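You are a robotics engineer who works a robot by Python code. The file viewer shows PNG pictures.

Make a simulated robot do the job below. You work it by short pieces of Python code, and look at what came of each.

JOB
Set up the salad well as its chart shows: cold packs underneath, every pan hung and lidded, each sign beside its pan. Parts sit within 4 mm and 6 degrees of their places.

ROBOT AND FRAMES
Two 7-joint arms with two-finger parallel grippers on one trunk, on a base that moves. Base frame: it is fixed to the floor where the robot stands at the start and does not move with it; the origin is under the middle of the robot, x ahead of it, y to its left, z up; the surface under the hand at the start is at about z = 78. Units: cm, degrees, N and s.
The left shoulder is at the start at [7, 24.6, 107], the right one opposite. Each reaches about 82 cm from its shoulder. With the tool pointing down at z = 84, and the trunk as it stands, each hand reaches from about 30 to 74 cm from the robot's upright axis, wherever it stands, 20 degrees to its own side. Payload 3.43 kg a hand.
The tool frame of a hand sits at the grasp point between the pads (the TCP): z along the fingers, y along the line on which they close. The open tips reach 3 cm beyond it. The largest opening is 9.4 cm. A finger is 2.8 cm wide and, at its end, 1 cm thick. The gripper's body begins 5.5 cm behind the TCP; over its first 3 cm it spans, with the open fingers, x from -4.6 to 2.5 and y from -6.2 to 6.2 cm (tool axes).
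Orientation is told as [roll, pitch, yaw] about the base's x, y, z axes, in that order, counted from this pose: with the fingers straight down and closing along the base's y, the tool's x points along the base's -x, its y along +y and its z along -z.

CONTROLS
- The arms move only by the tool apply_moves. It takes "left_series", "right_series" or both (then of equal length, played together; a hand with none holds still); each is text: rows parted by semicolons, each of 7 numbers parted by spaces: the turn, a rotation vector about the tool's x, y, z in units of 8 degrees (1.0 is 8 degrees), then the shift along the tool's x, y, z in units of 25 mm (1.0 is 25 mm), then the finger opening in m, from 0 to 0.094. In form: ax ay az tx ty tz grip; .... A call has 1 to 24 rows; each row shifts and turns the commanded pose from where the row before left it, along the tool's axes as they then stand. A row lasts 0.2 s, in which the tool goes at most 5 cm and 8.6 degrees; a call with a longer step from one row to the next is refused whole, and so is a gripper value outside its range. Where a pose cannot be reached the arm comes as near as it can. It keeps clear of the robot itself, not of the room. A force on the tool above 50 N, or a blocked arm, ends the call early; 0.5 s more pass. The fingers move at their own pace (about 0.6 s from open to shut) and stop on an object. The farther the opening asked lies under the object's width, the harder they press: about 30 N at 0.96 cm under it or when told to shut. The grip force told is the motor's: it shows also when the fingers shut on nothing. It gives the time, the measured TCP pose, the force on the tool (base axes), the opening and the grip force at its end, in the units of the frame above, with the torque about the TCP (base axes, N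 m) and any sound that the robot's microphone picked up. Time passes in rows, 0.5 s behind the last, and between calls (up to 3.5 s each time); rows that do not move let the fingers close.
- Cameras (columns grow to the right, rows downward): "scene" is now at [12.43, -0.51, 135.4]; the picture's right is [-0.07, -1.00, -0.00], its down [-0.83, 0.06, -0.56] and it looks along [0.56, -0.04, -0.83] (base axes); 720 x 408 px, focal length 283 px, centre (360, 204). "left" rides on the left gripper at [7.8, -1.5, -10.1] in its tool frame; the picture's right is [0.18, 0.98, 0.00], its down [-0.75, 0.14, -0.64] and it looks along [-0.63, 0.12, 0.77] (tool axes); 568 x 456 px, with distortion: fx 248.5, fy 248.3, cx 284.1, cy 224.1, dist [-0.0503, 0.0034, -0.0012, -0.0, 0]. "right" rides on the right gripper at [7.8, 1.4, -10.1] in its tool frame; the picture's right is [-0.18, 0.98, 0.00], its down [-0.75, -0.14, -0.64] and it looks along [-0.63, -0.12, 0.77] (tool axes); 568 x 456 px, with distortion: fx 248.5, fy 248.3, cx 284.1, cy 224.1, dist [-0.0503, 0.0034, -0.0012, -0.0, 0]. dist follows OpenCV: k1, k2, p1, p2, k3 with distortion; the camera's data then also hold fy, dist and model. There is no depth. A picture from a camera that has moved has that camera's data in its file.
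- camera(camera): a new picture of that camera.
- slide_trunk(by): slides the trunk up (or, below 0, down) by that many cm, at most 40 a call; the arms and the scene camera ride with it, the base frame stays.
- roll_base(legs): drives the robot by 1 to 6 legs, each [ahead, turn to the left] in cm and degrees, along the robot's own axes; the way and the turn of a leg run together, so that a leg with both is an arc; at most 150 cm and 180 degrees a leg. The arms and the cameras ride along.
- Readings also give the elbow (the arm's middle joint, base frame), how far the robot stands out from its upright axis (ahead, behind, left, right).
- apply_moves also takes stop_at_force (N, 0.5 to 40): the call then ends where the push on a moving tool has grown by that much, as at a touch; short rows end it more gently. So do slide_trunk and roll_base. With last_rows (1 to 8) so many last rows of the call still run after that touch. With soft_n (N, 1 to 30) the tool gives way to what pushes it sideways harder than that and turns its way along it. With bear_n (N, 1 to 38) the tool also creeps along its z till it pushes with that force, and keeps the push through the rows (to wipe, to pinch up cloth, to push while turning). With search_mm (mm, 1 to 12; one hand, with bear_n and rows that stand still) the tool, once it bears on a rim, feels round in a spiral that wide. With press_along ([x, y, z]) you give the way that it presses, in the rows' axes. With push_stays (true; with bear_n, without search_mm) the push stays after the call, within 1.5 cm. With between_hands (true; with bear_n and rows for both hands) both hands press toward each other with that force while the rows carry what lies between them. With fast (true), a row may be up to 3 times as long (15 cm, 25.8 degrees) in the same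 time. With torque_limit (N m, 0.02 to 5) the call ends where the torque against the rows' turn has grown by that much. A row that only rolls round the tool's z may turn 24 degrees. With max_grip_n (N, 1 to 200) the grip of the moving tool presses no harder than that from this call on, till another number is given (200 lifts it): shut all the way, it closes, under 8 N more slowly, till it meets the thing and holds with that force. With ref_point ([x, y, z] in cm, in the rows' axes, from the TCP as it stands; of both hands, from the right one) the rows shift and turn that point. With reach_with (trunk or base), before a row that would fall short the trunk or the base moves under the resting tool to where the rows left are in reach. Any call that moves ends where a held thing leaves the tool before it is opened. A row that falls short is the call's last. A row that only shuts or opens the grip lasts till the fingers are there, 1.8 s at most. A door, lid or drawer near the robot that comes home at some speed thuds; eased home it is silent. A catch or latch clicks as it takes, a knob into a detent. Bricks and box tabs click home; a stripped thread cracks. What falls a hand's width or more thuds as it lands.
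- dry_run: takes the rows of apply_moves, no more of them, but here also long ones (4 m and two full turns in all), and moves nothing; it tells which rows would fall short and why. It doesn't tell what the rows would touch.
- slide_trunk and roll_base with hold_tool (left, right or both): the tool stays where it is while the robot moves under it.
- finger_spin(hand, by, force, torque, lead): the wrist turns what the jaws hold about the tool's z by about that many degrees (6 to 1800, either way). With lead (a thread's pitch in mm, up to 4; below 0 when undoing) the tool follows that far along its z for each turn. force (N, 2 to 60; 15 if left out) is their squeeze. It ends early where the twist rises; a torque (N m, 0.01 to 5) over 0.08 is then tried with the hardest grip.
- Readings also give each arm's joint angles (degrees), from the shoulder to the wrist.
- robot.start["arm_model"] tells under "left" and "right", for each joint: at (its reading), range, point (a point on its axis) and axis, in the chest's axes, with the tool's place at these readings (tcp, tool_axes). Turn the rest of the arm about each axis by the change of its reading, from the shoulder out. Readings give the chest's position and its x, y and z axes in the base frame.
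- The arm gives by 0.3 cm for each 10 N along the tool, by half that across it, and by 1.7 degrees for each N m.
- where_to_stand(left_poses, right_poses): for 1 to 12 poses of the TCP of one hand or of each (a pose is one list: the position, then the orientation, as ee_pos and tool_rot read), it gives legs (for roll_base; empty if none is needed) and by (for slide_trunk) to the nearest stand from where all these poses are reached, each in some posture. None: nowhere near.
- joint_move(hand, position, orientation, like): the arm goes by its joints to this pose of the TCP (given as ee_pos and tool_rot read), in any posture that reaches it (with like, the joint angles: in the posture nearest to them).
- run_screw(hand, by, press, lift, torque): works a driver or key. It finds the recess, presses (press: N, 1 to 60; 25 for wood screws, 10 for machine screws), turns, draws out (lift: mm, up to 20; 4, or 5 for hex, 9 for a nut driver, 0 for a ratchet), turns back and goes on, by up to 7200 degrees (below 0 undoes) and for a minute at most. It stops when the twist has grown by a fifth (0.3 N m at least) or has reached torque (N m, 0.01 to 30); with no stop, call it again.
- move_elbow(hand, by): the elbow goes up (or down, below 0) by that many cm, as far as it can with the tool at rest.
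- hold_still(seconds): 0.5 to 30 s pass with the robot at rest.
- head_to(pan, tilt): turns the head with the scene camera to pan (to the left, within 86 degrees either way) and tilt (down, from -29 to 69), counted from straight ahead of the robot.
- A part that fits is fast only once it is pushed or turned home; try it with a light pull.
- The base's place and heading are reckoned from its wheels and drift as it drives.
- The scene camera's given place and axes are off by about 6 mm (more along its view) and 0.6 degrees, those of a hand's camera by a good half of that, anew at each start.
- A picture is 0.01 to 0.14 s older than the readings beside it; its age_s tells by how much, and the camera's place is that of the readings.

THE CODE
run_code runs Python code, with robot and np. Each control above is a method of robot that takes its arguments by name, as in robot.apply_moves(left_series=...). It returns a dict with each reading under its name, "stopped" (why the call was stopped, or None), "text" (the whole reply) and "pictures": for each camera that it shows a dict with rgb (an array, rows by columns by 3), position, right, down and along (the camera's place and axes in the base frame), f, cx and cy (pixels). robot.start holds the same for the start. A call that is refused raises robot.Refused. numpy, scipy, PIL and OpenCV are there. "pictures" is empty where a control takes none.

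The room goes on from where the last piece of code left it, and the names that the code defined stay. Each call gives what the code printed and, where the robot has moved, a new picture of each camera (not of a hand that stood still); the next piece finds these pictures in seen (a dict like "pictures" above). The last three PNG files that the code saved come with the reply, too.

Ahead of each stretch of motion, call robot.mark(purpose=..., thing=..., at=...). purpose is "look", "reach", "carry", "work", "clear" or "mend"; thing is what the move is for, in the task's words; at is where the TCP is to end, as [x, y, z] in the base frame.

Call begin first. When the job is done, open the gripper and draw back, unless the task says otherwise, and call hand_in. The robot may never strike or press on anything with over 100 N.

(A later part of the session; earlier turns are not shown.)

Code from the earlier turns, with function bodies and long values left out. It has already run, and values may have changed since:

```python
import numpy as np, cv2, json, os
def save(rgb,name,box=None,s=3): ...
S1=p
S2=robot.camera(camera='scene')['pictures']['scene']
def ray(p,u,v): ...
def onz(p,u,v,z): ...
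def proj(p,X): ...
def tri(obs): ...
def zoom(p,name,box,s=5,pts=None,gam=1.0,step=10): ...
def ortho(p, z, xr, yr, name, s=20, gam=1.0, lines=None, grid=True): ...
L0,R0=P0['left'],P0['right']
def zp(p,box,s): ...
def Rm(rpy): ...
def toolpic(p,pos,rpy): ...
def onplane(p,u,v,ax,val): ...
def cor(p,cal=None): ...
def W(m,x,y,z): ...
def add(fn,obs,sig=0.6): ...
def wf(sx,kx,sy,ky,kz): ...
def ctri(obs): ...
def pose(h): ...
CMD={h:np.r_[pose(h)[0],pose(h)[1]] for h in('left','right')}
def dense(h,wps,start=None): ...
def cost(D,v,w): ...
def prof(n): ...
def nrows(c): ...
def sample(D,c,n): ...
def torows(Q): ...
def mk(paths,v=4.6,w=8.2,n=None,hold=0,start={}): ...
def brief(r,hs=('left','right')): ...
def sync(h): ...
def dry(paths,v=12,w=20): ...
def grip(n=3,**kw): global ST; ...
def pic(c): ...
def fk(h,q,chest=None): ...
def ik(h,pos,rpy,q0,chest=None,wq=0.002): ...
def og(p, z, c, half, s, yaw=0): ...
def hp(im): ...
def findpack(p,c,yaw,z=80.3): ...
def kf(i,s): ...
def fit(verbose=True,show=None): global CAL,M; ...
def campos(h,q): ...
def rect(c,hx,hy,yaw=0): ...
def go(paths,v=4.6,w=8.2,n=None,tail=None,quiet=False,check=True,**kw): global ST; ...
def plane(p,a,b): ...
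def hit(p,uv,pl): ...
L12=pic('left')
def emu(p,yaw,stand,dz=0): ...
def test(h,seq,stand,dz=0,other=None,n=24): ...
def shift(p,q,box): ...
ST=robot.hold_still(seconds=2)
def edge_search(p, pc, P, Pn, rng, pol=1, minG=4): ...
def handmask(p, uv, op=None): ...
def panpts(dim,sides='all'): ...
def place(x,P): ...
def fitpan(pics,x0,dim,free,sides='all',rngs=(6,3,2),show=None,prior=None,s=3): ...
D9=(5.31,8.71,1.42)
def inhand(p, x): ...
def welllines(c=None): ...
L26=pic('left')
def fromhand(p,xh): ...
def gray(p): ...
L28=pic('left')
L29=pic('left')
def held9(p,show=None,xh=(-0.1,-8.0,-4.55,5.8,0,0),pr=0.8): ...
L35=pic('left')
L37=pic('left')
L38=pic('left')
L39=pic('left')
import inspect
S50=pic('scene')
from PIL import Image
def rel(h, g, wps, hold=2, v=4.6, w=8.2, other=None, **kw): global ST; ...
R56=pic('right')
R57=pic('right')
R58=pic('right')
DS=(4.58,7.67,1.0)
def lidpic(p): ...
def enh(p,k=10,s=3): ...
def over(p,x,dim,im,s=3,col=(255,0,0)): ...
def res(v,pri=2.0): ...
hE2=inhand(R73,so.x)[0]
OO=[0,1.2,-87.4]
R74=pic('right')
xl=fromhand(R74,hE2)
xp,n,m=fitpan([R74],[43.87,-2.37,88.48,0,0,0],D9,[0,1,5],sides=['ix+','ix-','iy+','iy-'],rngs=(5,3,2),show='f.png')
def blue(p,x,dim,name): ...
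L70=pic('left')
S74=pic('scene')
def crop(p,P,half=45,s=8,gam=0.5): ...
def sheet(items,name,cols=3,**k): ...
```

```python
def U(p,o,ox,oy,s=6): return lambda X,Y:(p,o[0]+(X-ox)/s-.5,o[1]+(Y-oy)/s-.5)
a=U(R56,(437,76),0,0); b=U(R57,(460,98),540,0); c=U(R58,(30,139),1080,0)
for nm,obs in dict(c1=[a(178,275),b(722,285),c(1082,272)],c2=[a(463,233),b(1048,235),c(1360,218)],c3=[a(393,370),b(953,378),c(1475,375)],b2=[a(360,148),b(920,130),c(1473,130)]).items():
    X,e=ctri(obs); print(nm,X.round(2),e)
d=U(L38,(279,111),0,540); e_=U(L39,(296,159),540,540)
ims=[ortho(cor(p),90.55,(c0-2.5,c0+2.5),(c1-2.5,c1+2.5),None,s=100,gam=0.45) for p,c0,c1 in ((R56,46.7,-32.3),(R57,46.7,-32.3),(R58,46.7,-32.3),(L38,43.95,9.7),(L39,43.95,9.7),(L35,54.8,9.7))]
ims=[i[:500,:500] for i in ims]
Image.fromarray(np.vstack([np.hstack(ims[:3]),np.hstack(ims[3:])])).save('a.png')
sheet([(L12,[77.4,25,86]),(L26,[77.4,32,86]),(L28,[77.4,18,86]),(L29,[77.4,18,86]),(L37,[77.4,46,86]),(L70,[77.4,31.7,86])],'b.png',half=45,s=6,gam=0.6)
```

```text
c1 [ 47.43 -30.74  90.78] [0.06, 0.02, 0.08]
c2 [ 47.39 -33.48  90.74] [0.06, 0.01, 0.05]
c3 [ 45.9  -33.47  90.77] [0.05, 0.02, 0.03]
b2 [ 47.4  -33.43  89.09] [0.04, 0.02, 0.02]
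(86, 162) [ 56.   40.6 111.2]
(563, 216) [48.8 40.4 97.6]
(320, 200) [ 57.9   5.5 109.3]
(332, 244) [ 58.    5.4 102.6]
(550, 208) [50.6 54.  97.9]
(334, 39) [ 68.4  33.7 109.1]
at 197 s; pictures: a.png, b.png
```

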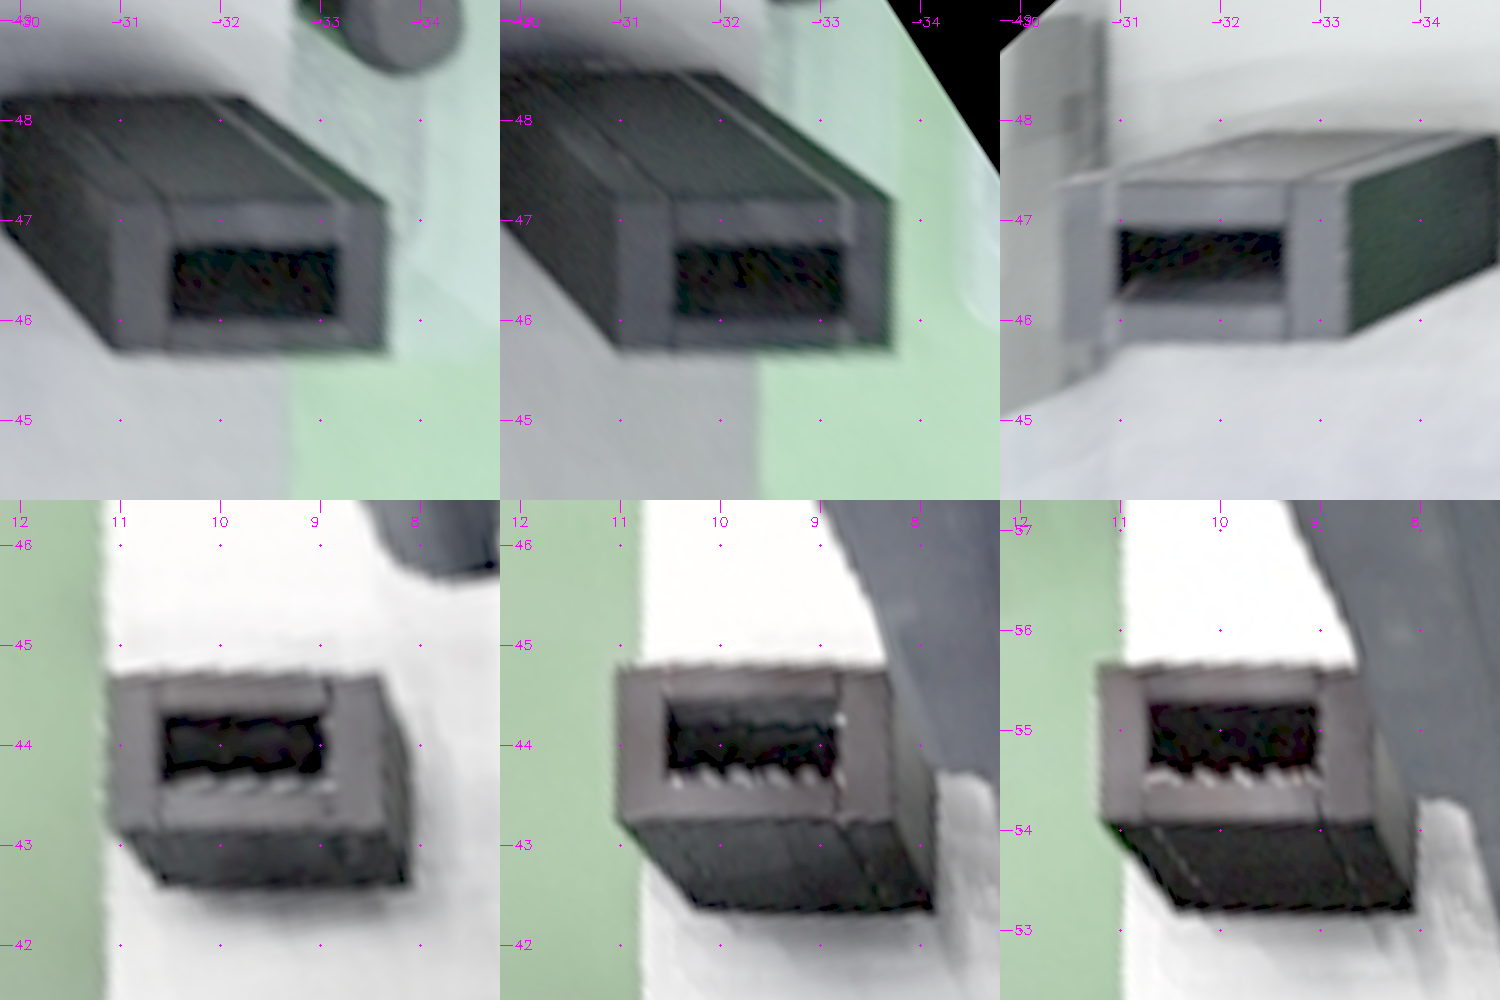

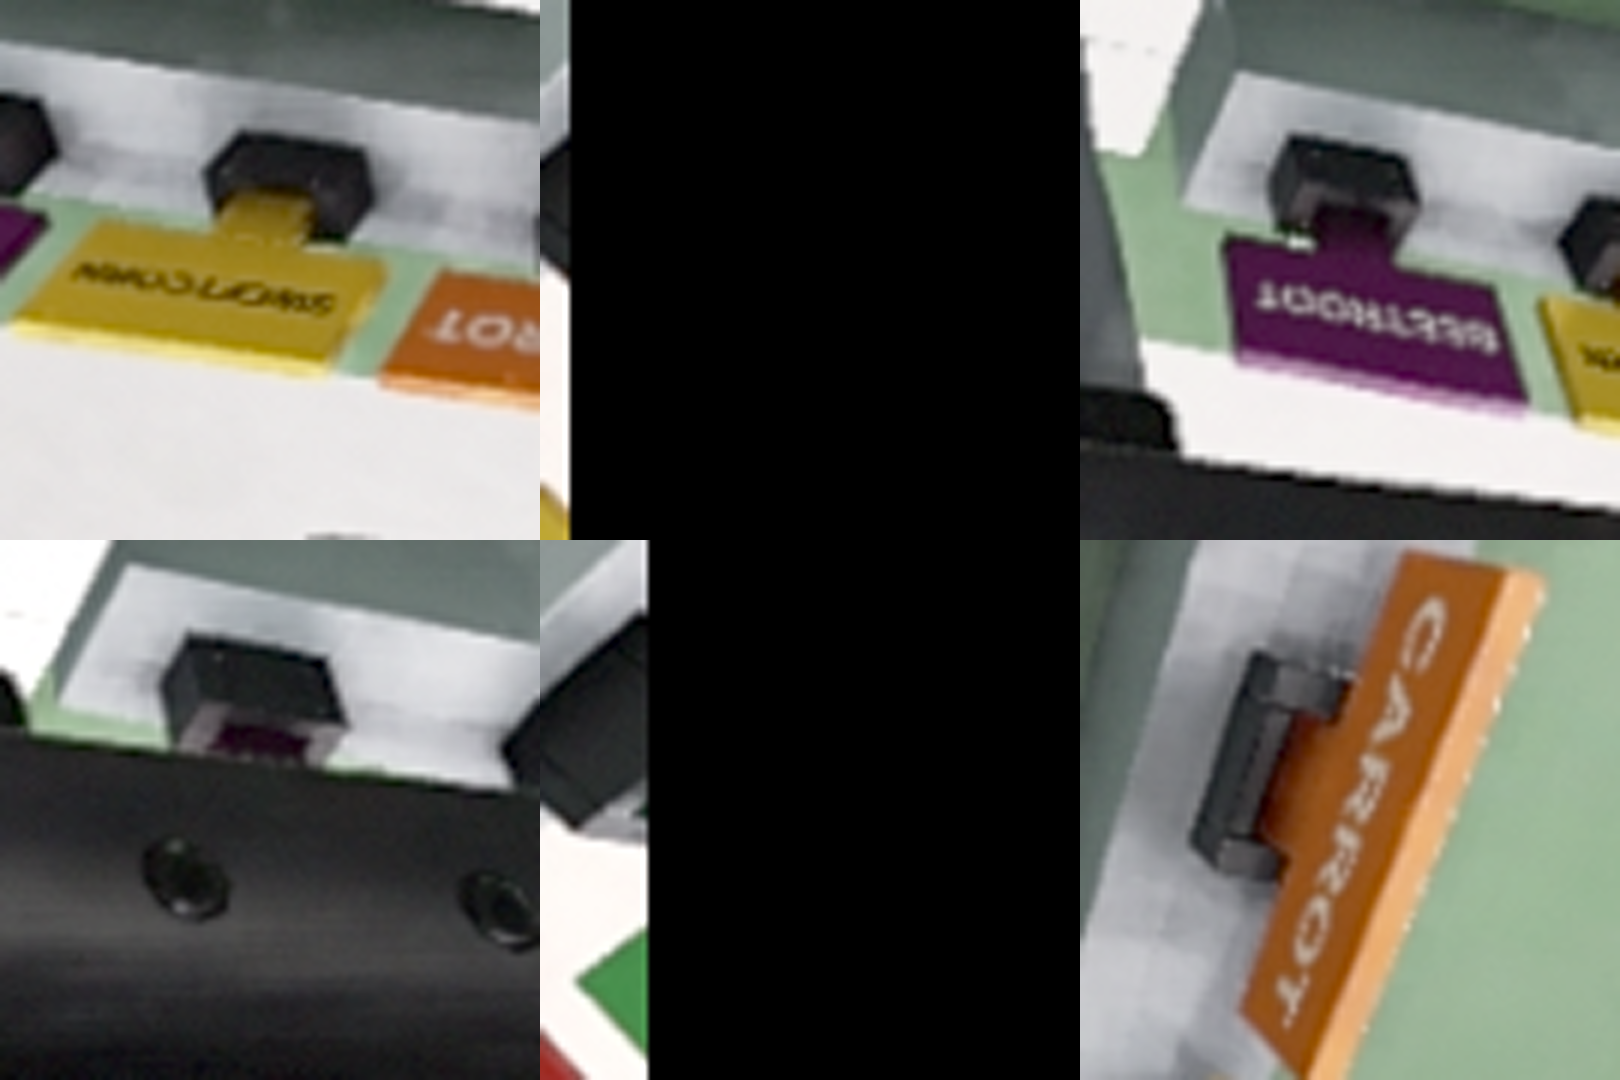

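```python
def side(p,x,yr,zr,s=60,gam=0.6):
    pc=cor(p); ys=np.arange(yr[1],yr[0],-1/s); zs=np.arange(zr[1],zr[0],-1/s)
    ZZ,YY=np.meshgrid(zs,ys,indexing='ij'); P=np.stack([np.full(ZZ.size,x),YY.ravel(),ZZ.ravel()],1)
    uv=proj(pc,P).astype(np.float32)
    im=cv2.remap(np.asarray(p['rgb']).astype(np.uint8),uv[:,0].reshape(ZZ.shape),uv[:,1].reshape(ZZ.shape),cv2.INTER_CUBIC)
    im=np.ascontiguousarray((255*(im/255.)**gam).astype(np.uint8))
    for z in range(int(np.ceil(zr[0])),int(zr[1])+1):
        Y=int(round((zr[1]-z)*s)); cv2.line(im,(0,Y),(12,Y),(255,0,255),1); cv2.putText(im,str(z),(14,Y+4),0,0.45,(255,0,255),1)
        for y in range(int(np.ceil(yr[0])),int(yr[1])+1): cv2.circle(im,(int(round((yr[1]-y)*s)),Y),1,(255,0,255),-1)
    for y in range(int(np.ceil(yr[0])),int(yr[1])+1):
        X=int(round((yr[1]-y)*s)); cv2.putText(im,str(y),(X-10,14),0,0.45,(255,0,255),1)
    return im
ims=[side(p,77.0,(13.5,36),(82,90.5),s=55) for p in (L12,L28,L70)]
Image.fromarray(np.vstack(ims)).save('a.png')
```

```text
at 197 s; pictures: a.png
```

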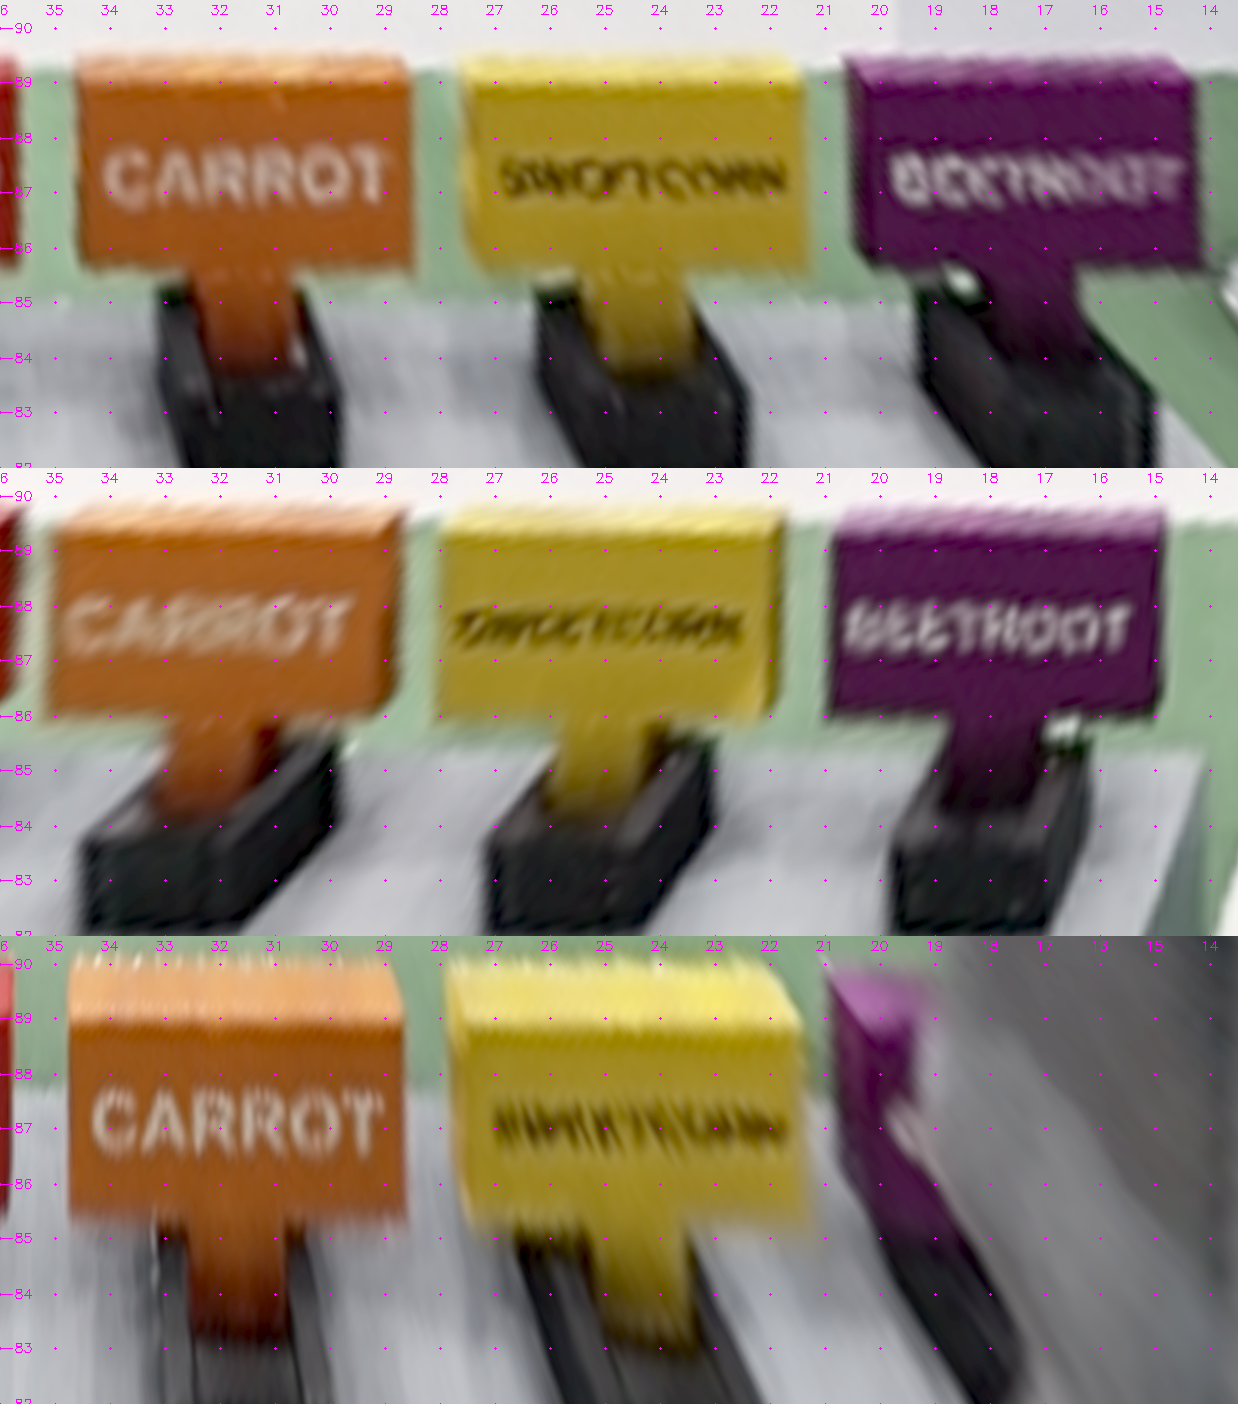

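```python
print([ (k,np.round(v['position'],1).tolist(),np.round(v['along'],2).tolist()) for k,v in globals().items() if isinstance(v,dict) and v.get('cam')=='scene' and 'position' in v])
Image.fromarray(np.vstack([cv2.resize(np.asarray(p['rgb']),None,fx=2,fy=2,interpolation=cv2.INTER_CUBIC) for p in (S0,S74)])).save('a.png')
Image.fromarray(np.hstack([cv2.resize(np.asarray(p['rgb']),None,fx=1.5,fy=1.5,interpolation=cv2.INTER_CUBIC) for p in (L0,L12)])).save('b.png')
```

```text
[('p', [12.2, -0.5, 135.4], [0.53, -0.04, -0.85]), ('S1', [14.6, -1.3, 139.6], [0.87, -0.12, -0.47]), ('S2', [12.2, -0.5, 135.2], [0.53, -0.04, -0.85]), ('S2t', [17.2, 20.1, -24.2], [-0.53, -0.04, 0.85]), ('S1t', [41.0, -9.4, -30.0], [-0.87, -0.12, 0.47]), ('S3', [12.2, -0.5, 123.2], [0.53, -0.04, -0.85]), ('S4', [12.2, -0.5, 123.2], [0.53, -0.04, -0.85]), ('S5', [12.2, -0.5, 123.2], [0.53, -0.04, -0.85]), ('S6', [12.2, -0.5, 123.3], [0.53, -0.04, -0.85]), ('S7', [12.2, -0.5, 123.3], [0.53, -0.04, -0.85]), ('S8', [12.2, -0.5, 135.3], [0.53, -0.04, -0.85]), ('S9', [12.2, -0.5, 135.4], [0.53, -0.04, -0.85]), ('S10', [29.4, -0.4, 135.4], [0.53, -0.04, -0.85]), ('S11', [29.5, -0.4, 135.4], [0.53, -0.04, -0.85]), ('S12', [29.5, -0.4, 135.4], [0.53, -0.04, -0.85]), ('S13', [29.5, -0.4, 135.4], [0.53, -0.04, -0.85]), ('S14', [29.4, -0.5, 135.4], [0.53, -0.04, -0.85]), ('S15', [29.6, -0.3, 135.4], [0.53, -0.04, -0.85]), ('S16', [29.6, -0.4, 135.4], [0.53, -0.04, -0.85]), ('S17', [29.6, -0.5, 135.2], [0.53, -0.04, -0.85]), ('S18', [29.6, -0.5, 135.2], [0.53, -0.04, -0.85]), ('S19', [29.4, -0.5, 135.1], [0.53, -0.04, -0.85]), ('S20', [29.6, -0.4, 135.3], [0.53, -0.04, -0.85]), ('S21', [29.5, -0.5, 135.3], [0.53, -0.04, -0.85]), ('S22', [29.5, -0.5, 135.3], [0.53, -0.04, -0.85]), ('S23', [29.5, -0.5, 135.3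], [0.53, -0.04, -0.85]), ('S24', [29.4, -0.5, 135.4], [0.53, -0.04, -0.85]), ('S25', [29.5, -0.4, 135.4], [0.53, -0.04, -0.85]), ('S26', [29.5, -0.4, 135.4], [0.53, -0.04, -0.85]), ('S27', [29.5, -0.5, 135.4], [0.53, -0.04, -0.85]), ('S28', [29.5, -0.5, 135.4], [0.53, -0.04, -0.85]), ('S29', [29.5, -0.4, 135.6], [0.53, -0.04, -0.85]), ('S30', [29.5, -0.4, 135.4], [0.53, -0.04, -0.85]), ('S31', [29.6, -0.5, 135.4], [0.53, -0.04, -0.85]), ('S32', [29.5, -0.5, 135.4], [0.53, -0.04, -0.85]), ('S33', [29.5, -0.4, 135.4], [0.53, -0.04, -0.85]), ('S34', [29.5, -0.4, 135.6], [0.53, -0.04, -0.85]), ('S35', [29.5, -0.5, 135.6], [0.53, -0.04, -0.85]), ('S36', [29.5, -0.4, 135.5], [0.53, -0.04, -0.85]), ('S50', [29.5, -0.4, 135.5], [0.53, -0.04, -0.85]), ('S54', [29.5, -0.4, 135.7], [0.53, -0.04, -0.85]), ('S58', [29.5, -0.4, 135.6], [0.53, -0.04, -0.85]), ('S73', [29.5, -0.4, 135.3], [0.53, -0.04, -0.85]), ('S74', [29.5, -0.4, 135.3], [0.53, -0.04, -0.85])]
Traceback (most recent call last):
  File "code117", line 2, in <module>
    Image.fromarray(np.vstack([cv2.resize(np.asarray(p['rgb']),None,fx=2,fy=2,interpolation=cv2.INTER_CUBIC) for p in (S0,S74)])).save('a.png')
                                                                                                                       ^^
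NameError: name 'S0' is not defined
at 197 s; pictures: none, as the robot has not moved
```

```python
Image.fromarray(np.vstack([cv2.resize(np.asarray(p['rgb']),None,fx=2,fy=2,interpolation=cv2.INTER_CUBIC) for p in (S1,S2)])).save('a.png')
Image.fromarray(np.hstack([cv2.resize(np.asarray(p['rgb']),None,fx=1.5,fy=1.5,interpolation=cv2.INTER_CUBIC) for p in (L0,L12)])).save('b.png')
print(robot.start['text'])
```

```text
clock: 0.0
left_ee_pos: [55.57, 7.98, 109.63]
left_tool_rot: [0.0, 0.0, -0.1]
left_force: [-0.3, -1.4, -0.1]
left_ft_torque: [0.02, 0.02, -0.03]
left_opening: 9.42
left_finger_force: 0.1
left_joint angles: [146.8, -2.5, 27.0, 65.8, 18.4, -100.3, 56.7]
left_elbow: [24.97, 21.96, 129.89]
right_ee_pos: [29.39, -20.62, 110.99]
right_tool_rot: [0.0, 0.0, 0.1]
right_force: [0.0, 0.9, 0.0]
right_ft_torque: [-0.03, 0.01, 0.02]
right_opening: 9.4
right_finger_force: 0.0
right_joint angles: [157.2, 62.8, 67.5, 129.4, 91.5, 127.2, -159.7]
right_elbow: [14.27, -49.09, 121.18]
trunk travel left (down, up): [-65.0, 19.0]
robot x, y, heading: [0.2, 0.36, -0.3]
stands out: [61.5, 27.2, 30.9, 56.1]
chest position: [-0.06, -0.03, 106.98]
chest axes: [[1.0, 0.0, -0.0001], [0.0, 1.0, 0.0001], [0.0001, -0.0001, 1.0]]
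head pan, tilt: [-3.9, 56.0]
at 197 s; pictures: a.png, b.png
```

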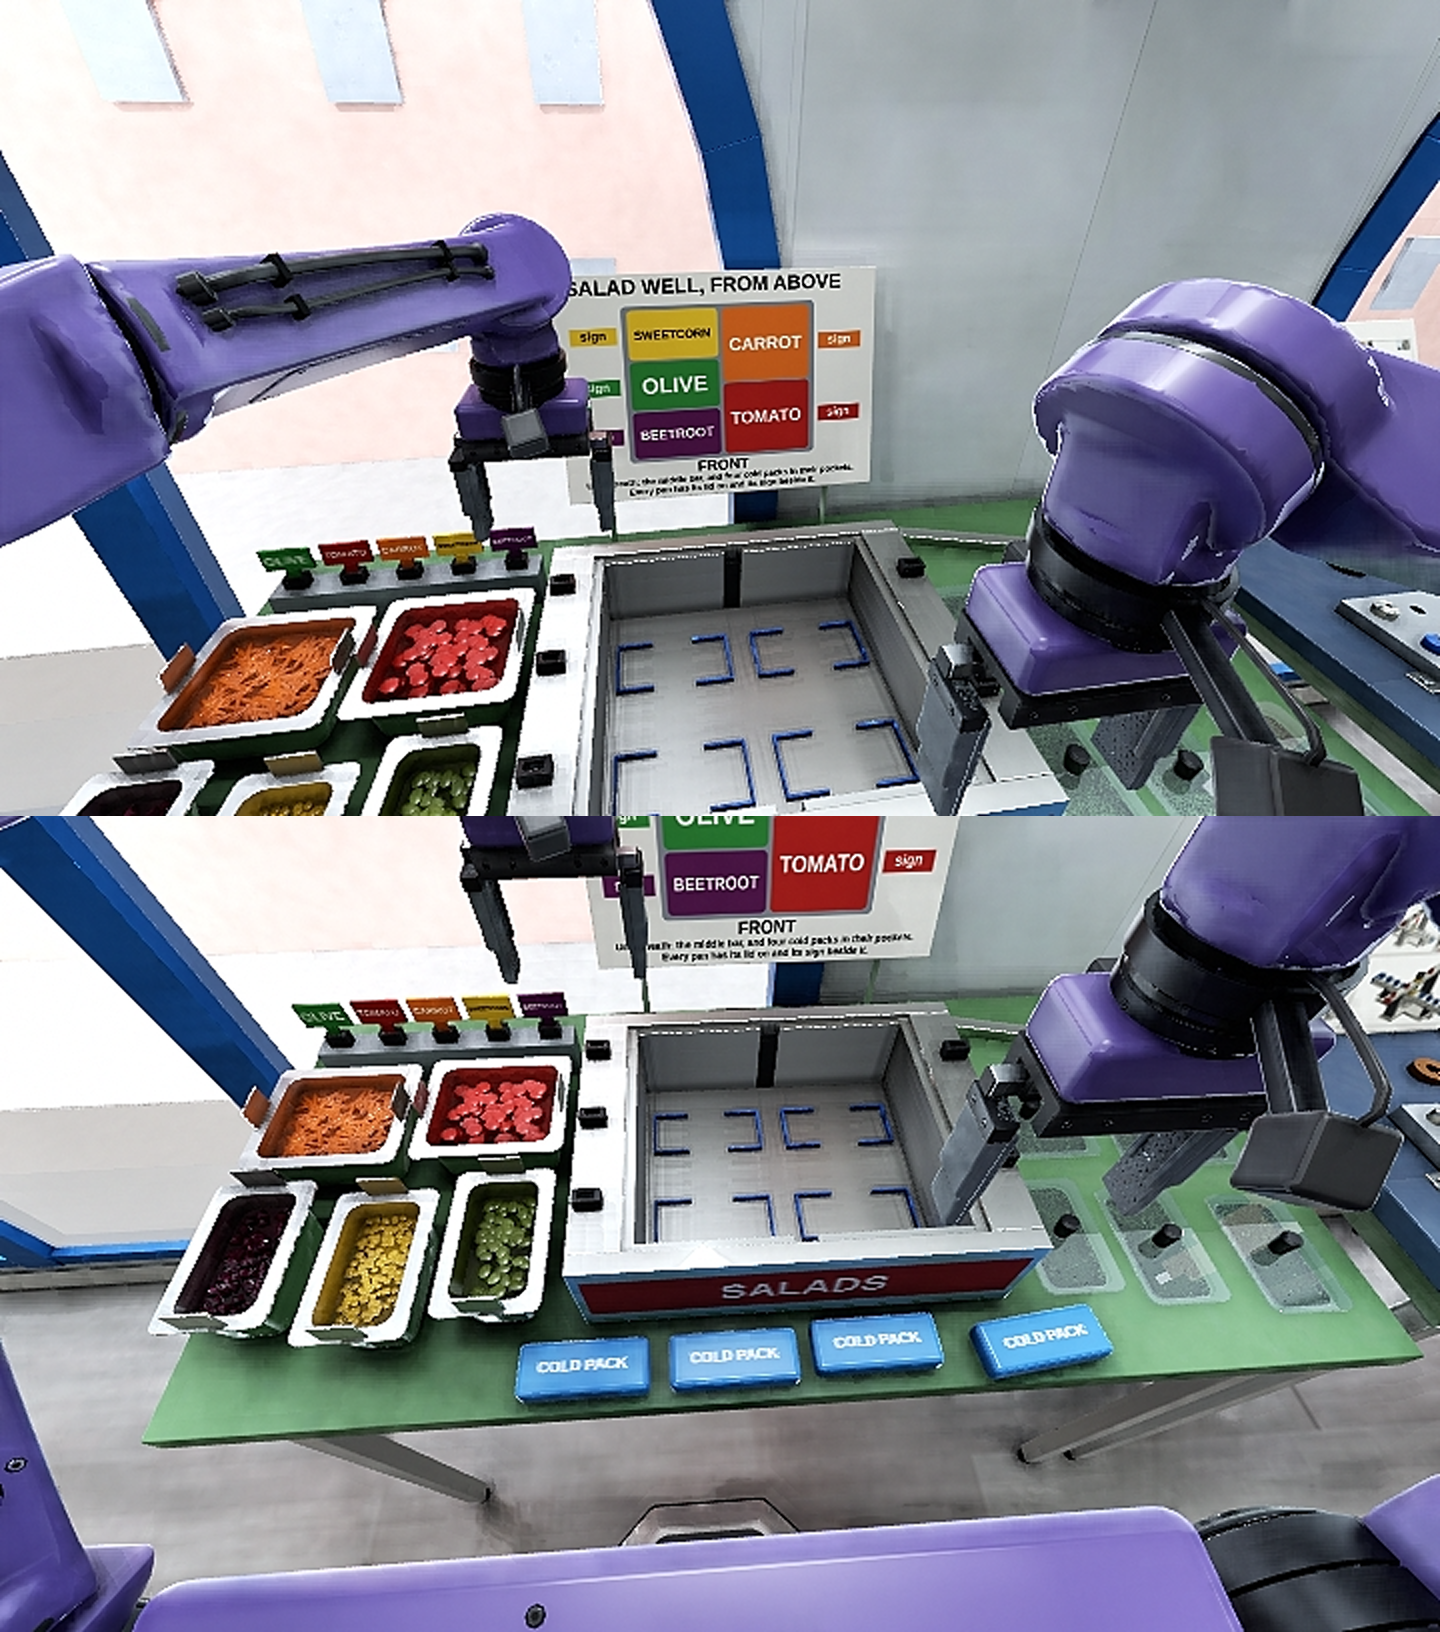

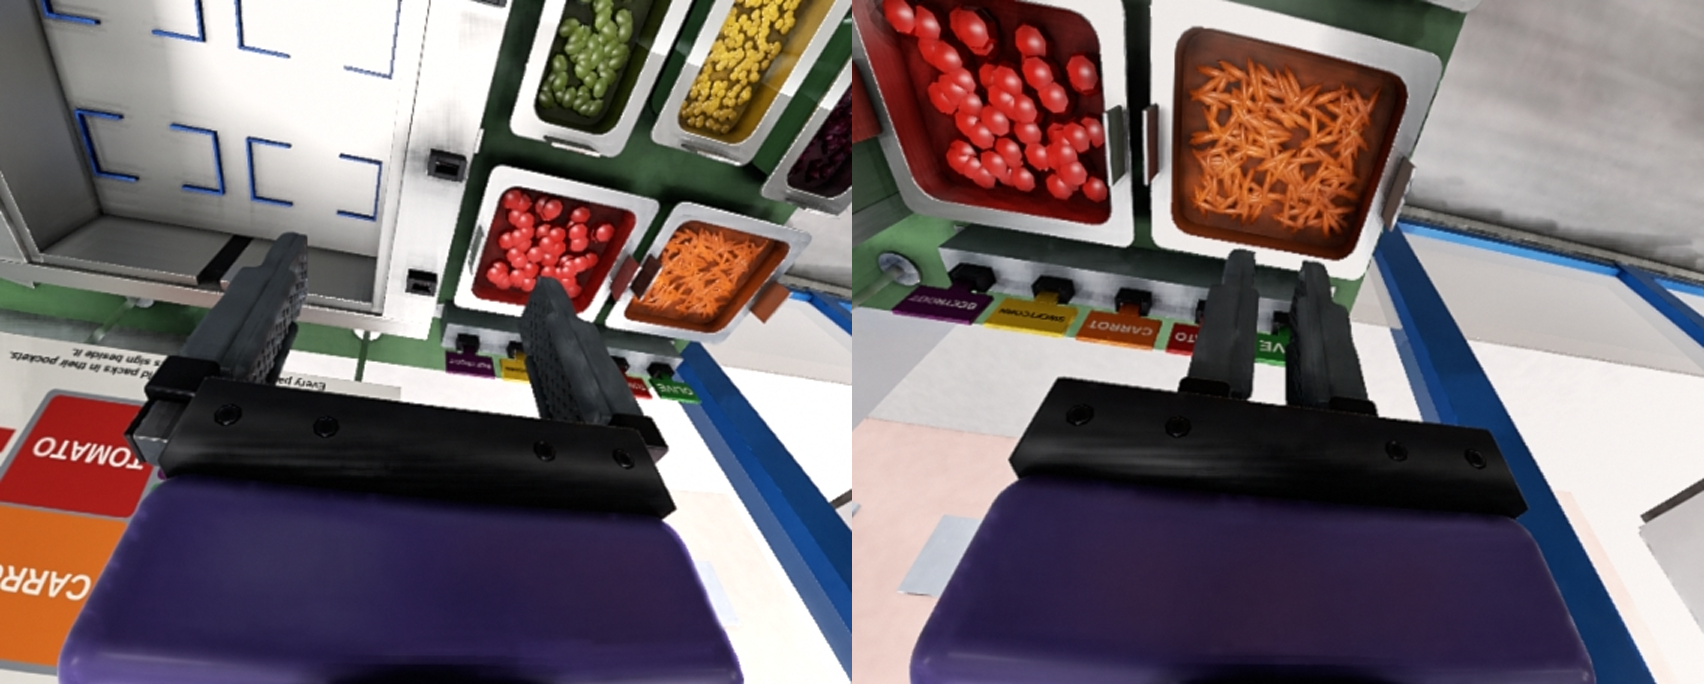

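```python
print('chart LL',ctri([(S2,602/2-.5,(968-816)/2-.5),(S50,591/2-.5,249/2-.5),(L0,401/1.5-.5,386/1.5-.5)]))
print('chart LR',ctri([(S2,931/2-.5,(953-816)/2-.5),(S50,970/2-.5,233/2-.5),(S1,870/2-.5,481/2-.5)]))
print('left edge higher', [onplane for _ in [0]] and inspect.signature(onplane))
for u,v in ((552,0),(570,120)):
    o,d=ray(cor(S50),u/2,v/2)
    print([ (o+d*(x-o[0])/d[0]).round(1).tolist() for x in (78,80,83,86)])
print('leg L',onz(cor(S2),487/2,(1497-816)/2,0),'leg R',onz(cor(S2),1025/2,(1458-816)/2,0), 'base front',onz(cor(S2),705/2,(1500-816)/2,15))
print('tests, present stand')
for nm,P in dict(beet=[77.1,17.6,89.6],corn=[77.1,24.6,89.6],olive=[77.1,45.7,89.6],carrot=[77.1,31.65,89.6],tomato=[77.1,38.7,89.6]).items():
    print(nm,test('left',[([P[0],P[1],97],-90),(P,-90)],(17.26,0,0)))
for nm,P in dict(beet=[43.95,9.75],olive=[54.85,9.75],corn=[65.65,9.75]).items():
    print(nm,test('left',[([P[0]+2,P[1]+8,100],-90),([P[0],P[1],99],-90),([P[0],P[1],95.8],-90)],(17.26,0,0)))
```

```text
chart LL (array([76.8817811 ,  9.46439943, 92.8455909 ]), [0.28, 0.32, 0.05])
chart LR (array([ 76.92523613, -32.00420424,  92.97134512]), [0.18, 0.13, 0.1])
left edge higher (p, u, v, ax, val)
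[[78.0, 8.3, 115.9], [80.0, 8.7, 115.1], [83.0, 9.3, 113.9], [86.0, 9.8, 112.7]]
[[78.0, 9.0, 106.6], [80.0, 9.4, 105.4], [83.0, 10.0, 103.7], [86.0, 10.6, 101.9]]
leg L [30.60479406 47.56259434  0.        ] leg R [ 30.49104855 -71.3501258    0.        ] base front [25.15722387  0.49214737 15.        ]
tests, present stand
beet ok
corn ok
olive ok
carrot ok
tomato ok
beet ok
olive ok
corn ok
at 197 s; pictures: scene
```

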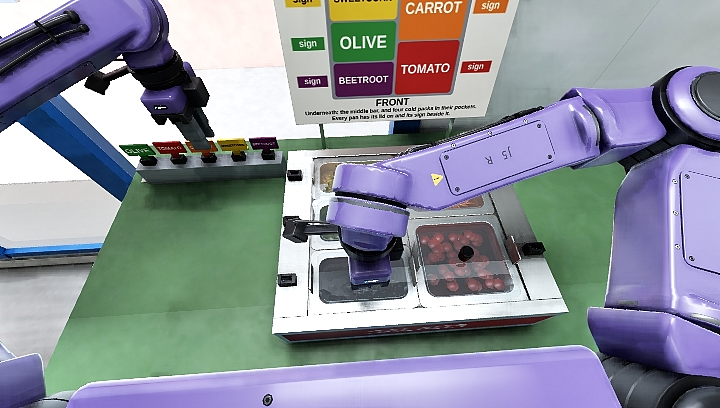

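```python
robot.mark(purpose='reach',thing='SWEETCORN sign (the right hand lets go of the beetroot lid and clears)',at=[77.1,24.6,89.6])
c=CMD['right']
r=rel('right',0.04,[([c[0]+0.3,c[1],99],[0,0,-89],None,2.5),([53,-22,100],[0,0,-115],None,10),([51,-47,101],[0,0,-150],None,0)],other={'left':[([77.1,24.6,97.5],[0,0,-90],0.022,2),([77.1,24.6,94.0],[0,0,-90],0.022,0)]})
L75=pic('left'); L75['op']=2.2; S75=pic('scene')
zoom(S75,'z.png',(270,135,560,335),5)
ortho(cor(L75),89.3,(73,82),(15,35),'o.png',s=70,gam=0.7)
```

```text
right rows 15 err [ 0.11 -0.07  0.06]
left rows 15 err [-0.15 -0.16  0.02]
t 201.1 stopped: None
  right [51.11, -47.07, 101.06] [-0.1, 0.1, -150.0] F [0.2, 0.8, 0.7] T [0.04, -0.01, -0.01] open 3.95 grip 0.0 q [122.7, 102.6, 83.6, 118.5, 30.2, 155.4, -78.5] elb [21.55, -53.54, 105.21]
  left [76.95, 24.44, 94.02] [0.5, 0.0, -90.1] F [-0.5, -0.1, -1.2] T [-0.02, 0.03, 0.0] open 2.11 grip 0.0 q [100.2, 40.4, 83.7, 75.7, -46.1, -112.3, -18.4] elb [47.64, 41.0, 111.2]
  >> left joints allow a turn about the tool's z of: [180.0, -250.0]
  >> right joints allow a turn about the tool's z of: [250.0, -100.0]
at 201 s; pictures: scene, right, left, z.png, o.png
```

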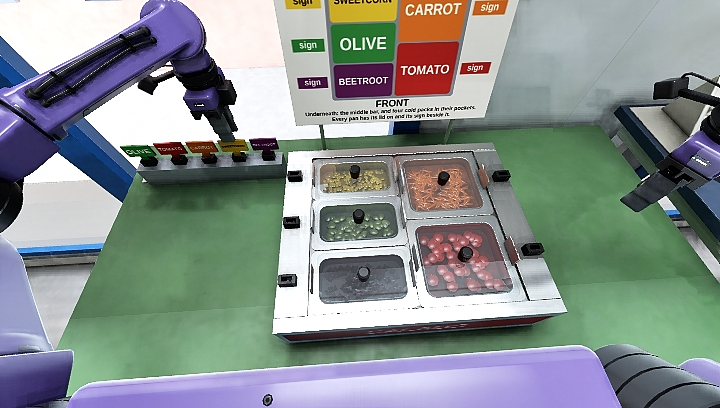

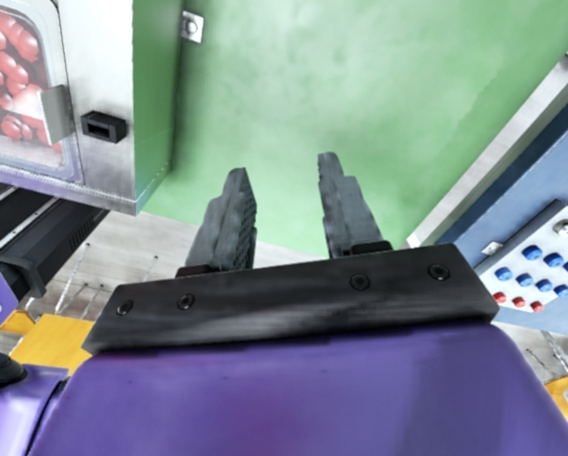

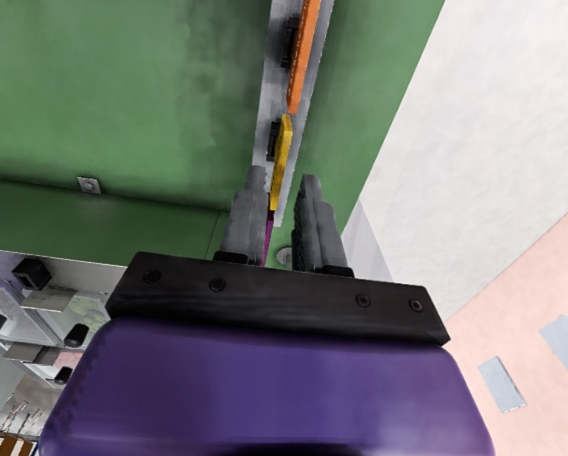

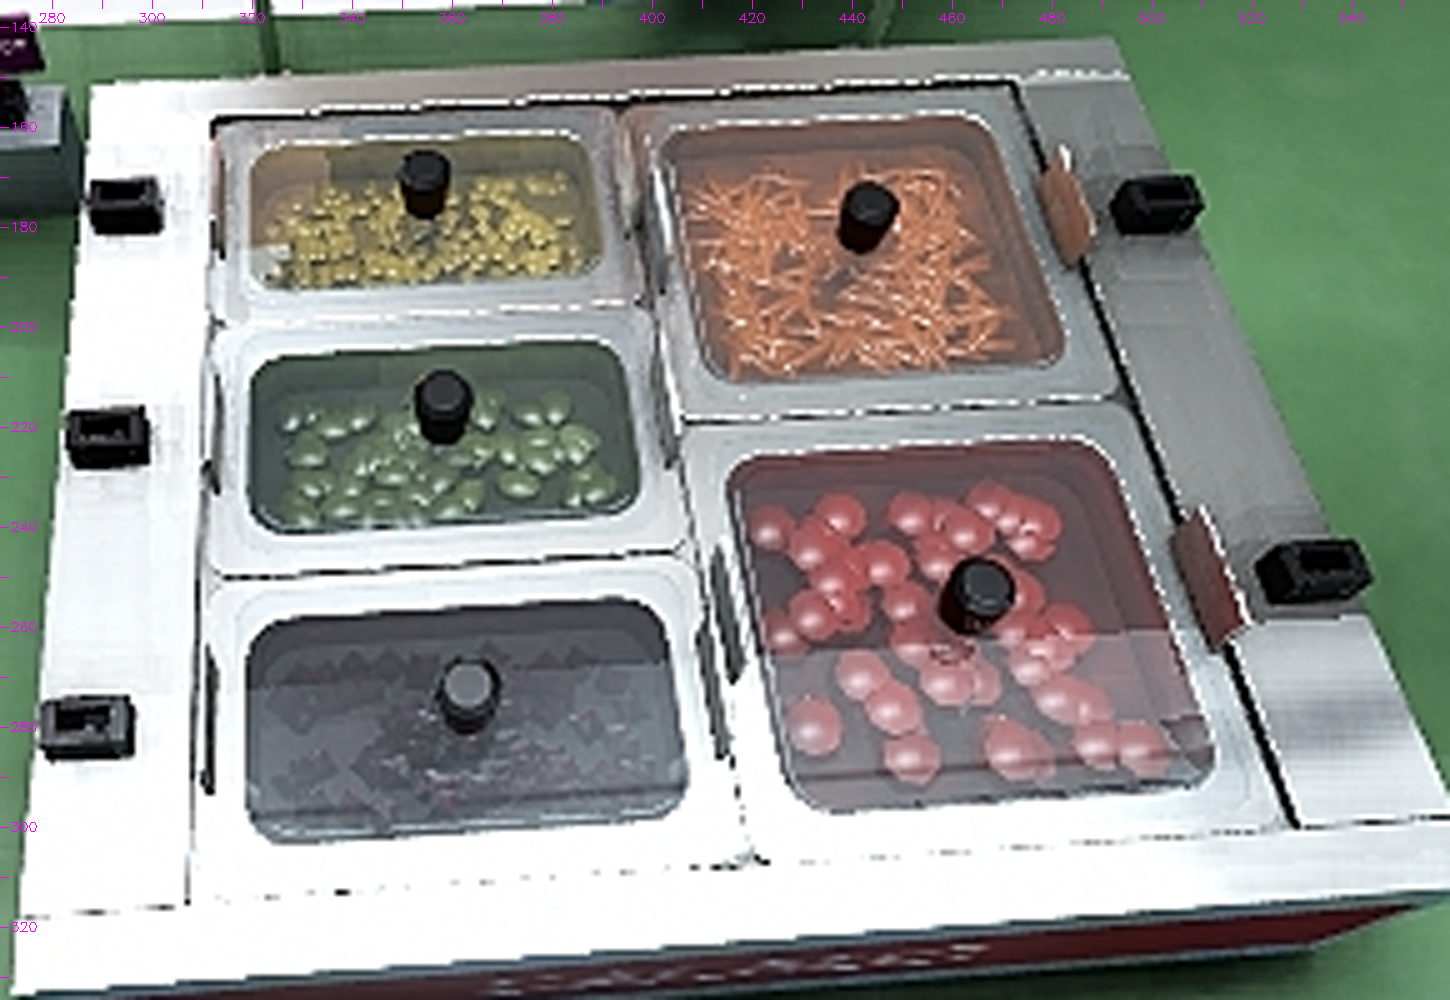

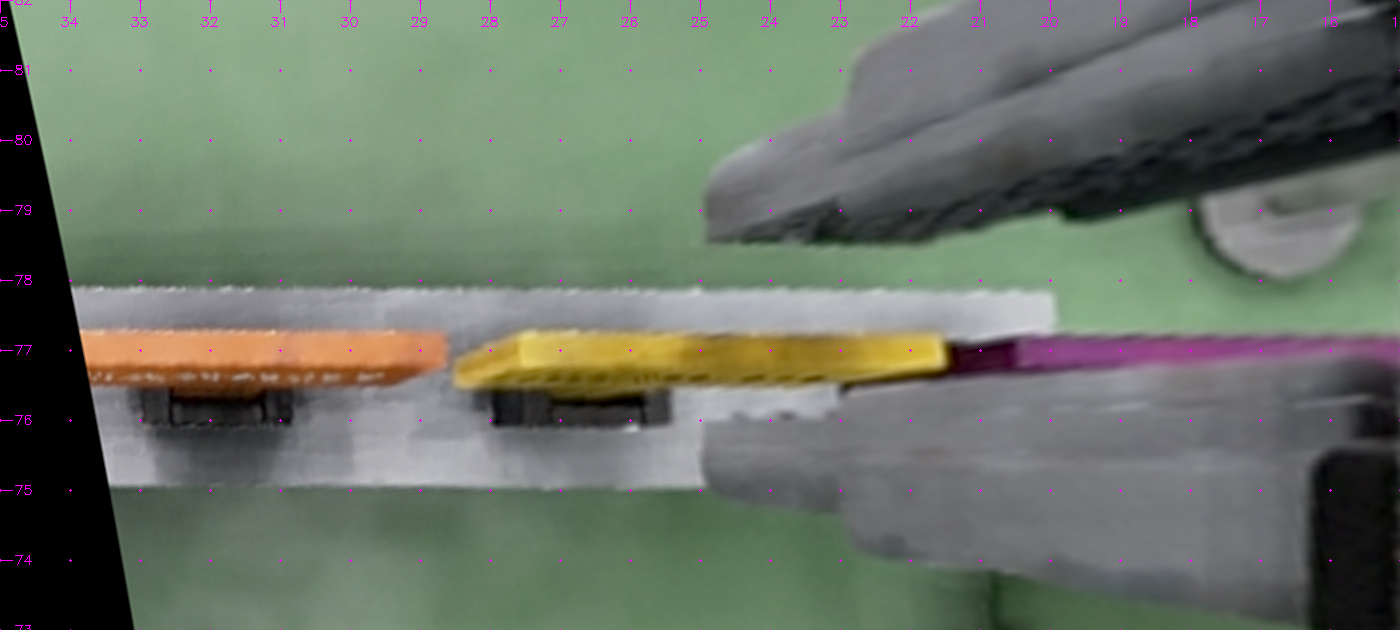

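```python
H=inhand(L75,np.zeros(6))[1]; print('hand by camera data',H.round(2))
d=np.array([77.02,24.53])-H[:2]; print(d)
tg=[77.1+d[0],24.6+d[1]]
robot.mark(purpose='reach',thing='SWEETCORN sign',at=[77.02,24.53,89.5])
OL=[-0.4,0,-90]
r=go({'left':[([tg[0],tg[1],92.5],OL,0.022,0.5),([tg[0],tg[1],89.5],OL,0.022,0)]},n=4,tail=[None,0.0,0.0,0.0])
L76=pic('left'); L76['op']=ST['left_opening']
zoom(L76,'z.png',(220,90,350,280),6,0.7)
print(inhand(L76,np.zeros(6))[1].round(2))
```

```text
hand by camera data [ 77.05  24.38  94.     0.43  -0.06 -90.23]
[-0.03119622  0.15159113]
left rows 8 err [ 0.02 -0.11  0.07]
t 203.2 stopped: None
  left [77.09, 24.64, 89.57] [0.0, 0.1, -90.2] F [-0.9, -0.2, -0.5] T [-0.01, 0.02, 0.01] open 0.86 grip 29.8 q [96.5, 40.8, 82.2, 76.3, -50.5, -106.5, -21.3] elb [47.85, 41.49, 109.53]
  >> left joints allow a turn about the tool's z of: [160.0, -260.0]
Traceback (most recent call last):
  File "code121", line 8, in <module>
    zoom(L76,'z.png',(220,90,350,280),6,0.7)
    ~~~~^^^^^^^^^^^^^^^^^^^^^^^^^^^^^^^^^^^^
  File "code3", line 42, in zoom
    for u,v in pts:
               ^^^
TypeError: 'float' object is not iterable
at 203 s; pictures: scene, left
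```

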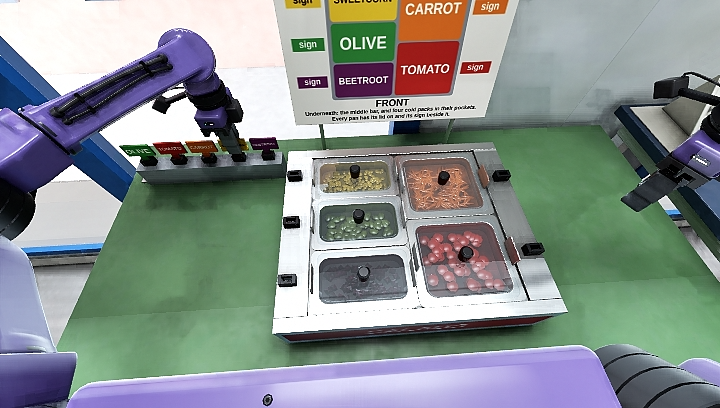

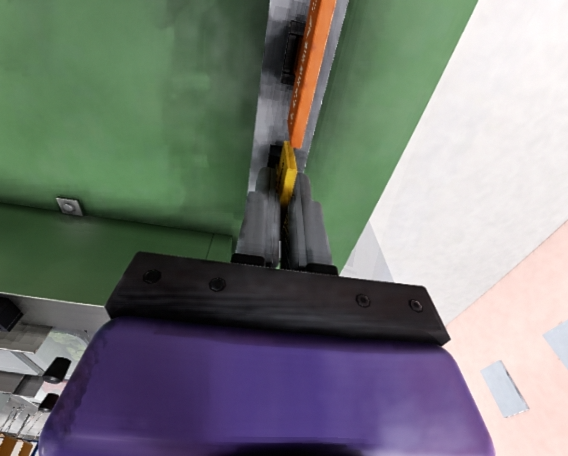

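```python
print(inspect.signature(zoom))
L76=pic('left'); L76['op']=0.86
def zz(p,name,box,s=8,gam=0.6,pts=None):
    a=np.asarray(p['rgb'])[box[1]:box[3],box[0]:box[2]]
    im=np.ascontiguousarray(cv2.resize((255*(a/255.)**gam).astype(np.uint8),None,fx=s,fy=s,interpolation=cv2.INTER_CUBIC))
    if pts is not None:
        for L in pts:
            uv=proj(cor(p),L); q=((uv+.5-box[:2])*s).round().astype(np.int32); cv2.polylines(im,[q],False,(255,0,255),1)
    if name: Image.fromarray(im).save(name)
    return im
zz(L76,'z.png',(240,120,340,240),9)
S76=pic('scene'); zz(S76,'s.png',(205,110,290,175),14,0.7)
print(inhand(L76,np.zeros(6))[1].round(2)); print(robot.hold_still.__doc__)
```

```text
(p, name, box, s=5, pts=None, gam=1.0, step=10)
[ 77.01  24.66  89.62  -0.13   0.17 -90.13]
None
at 203 s; pictures: z.png, s.png
```

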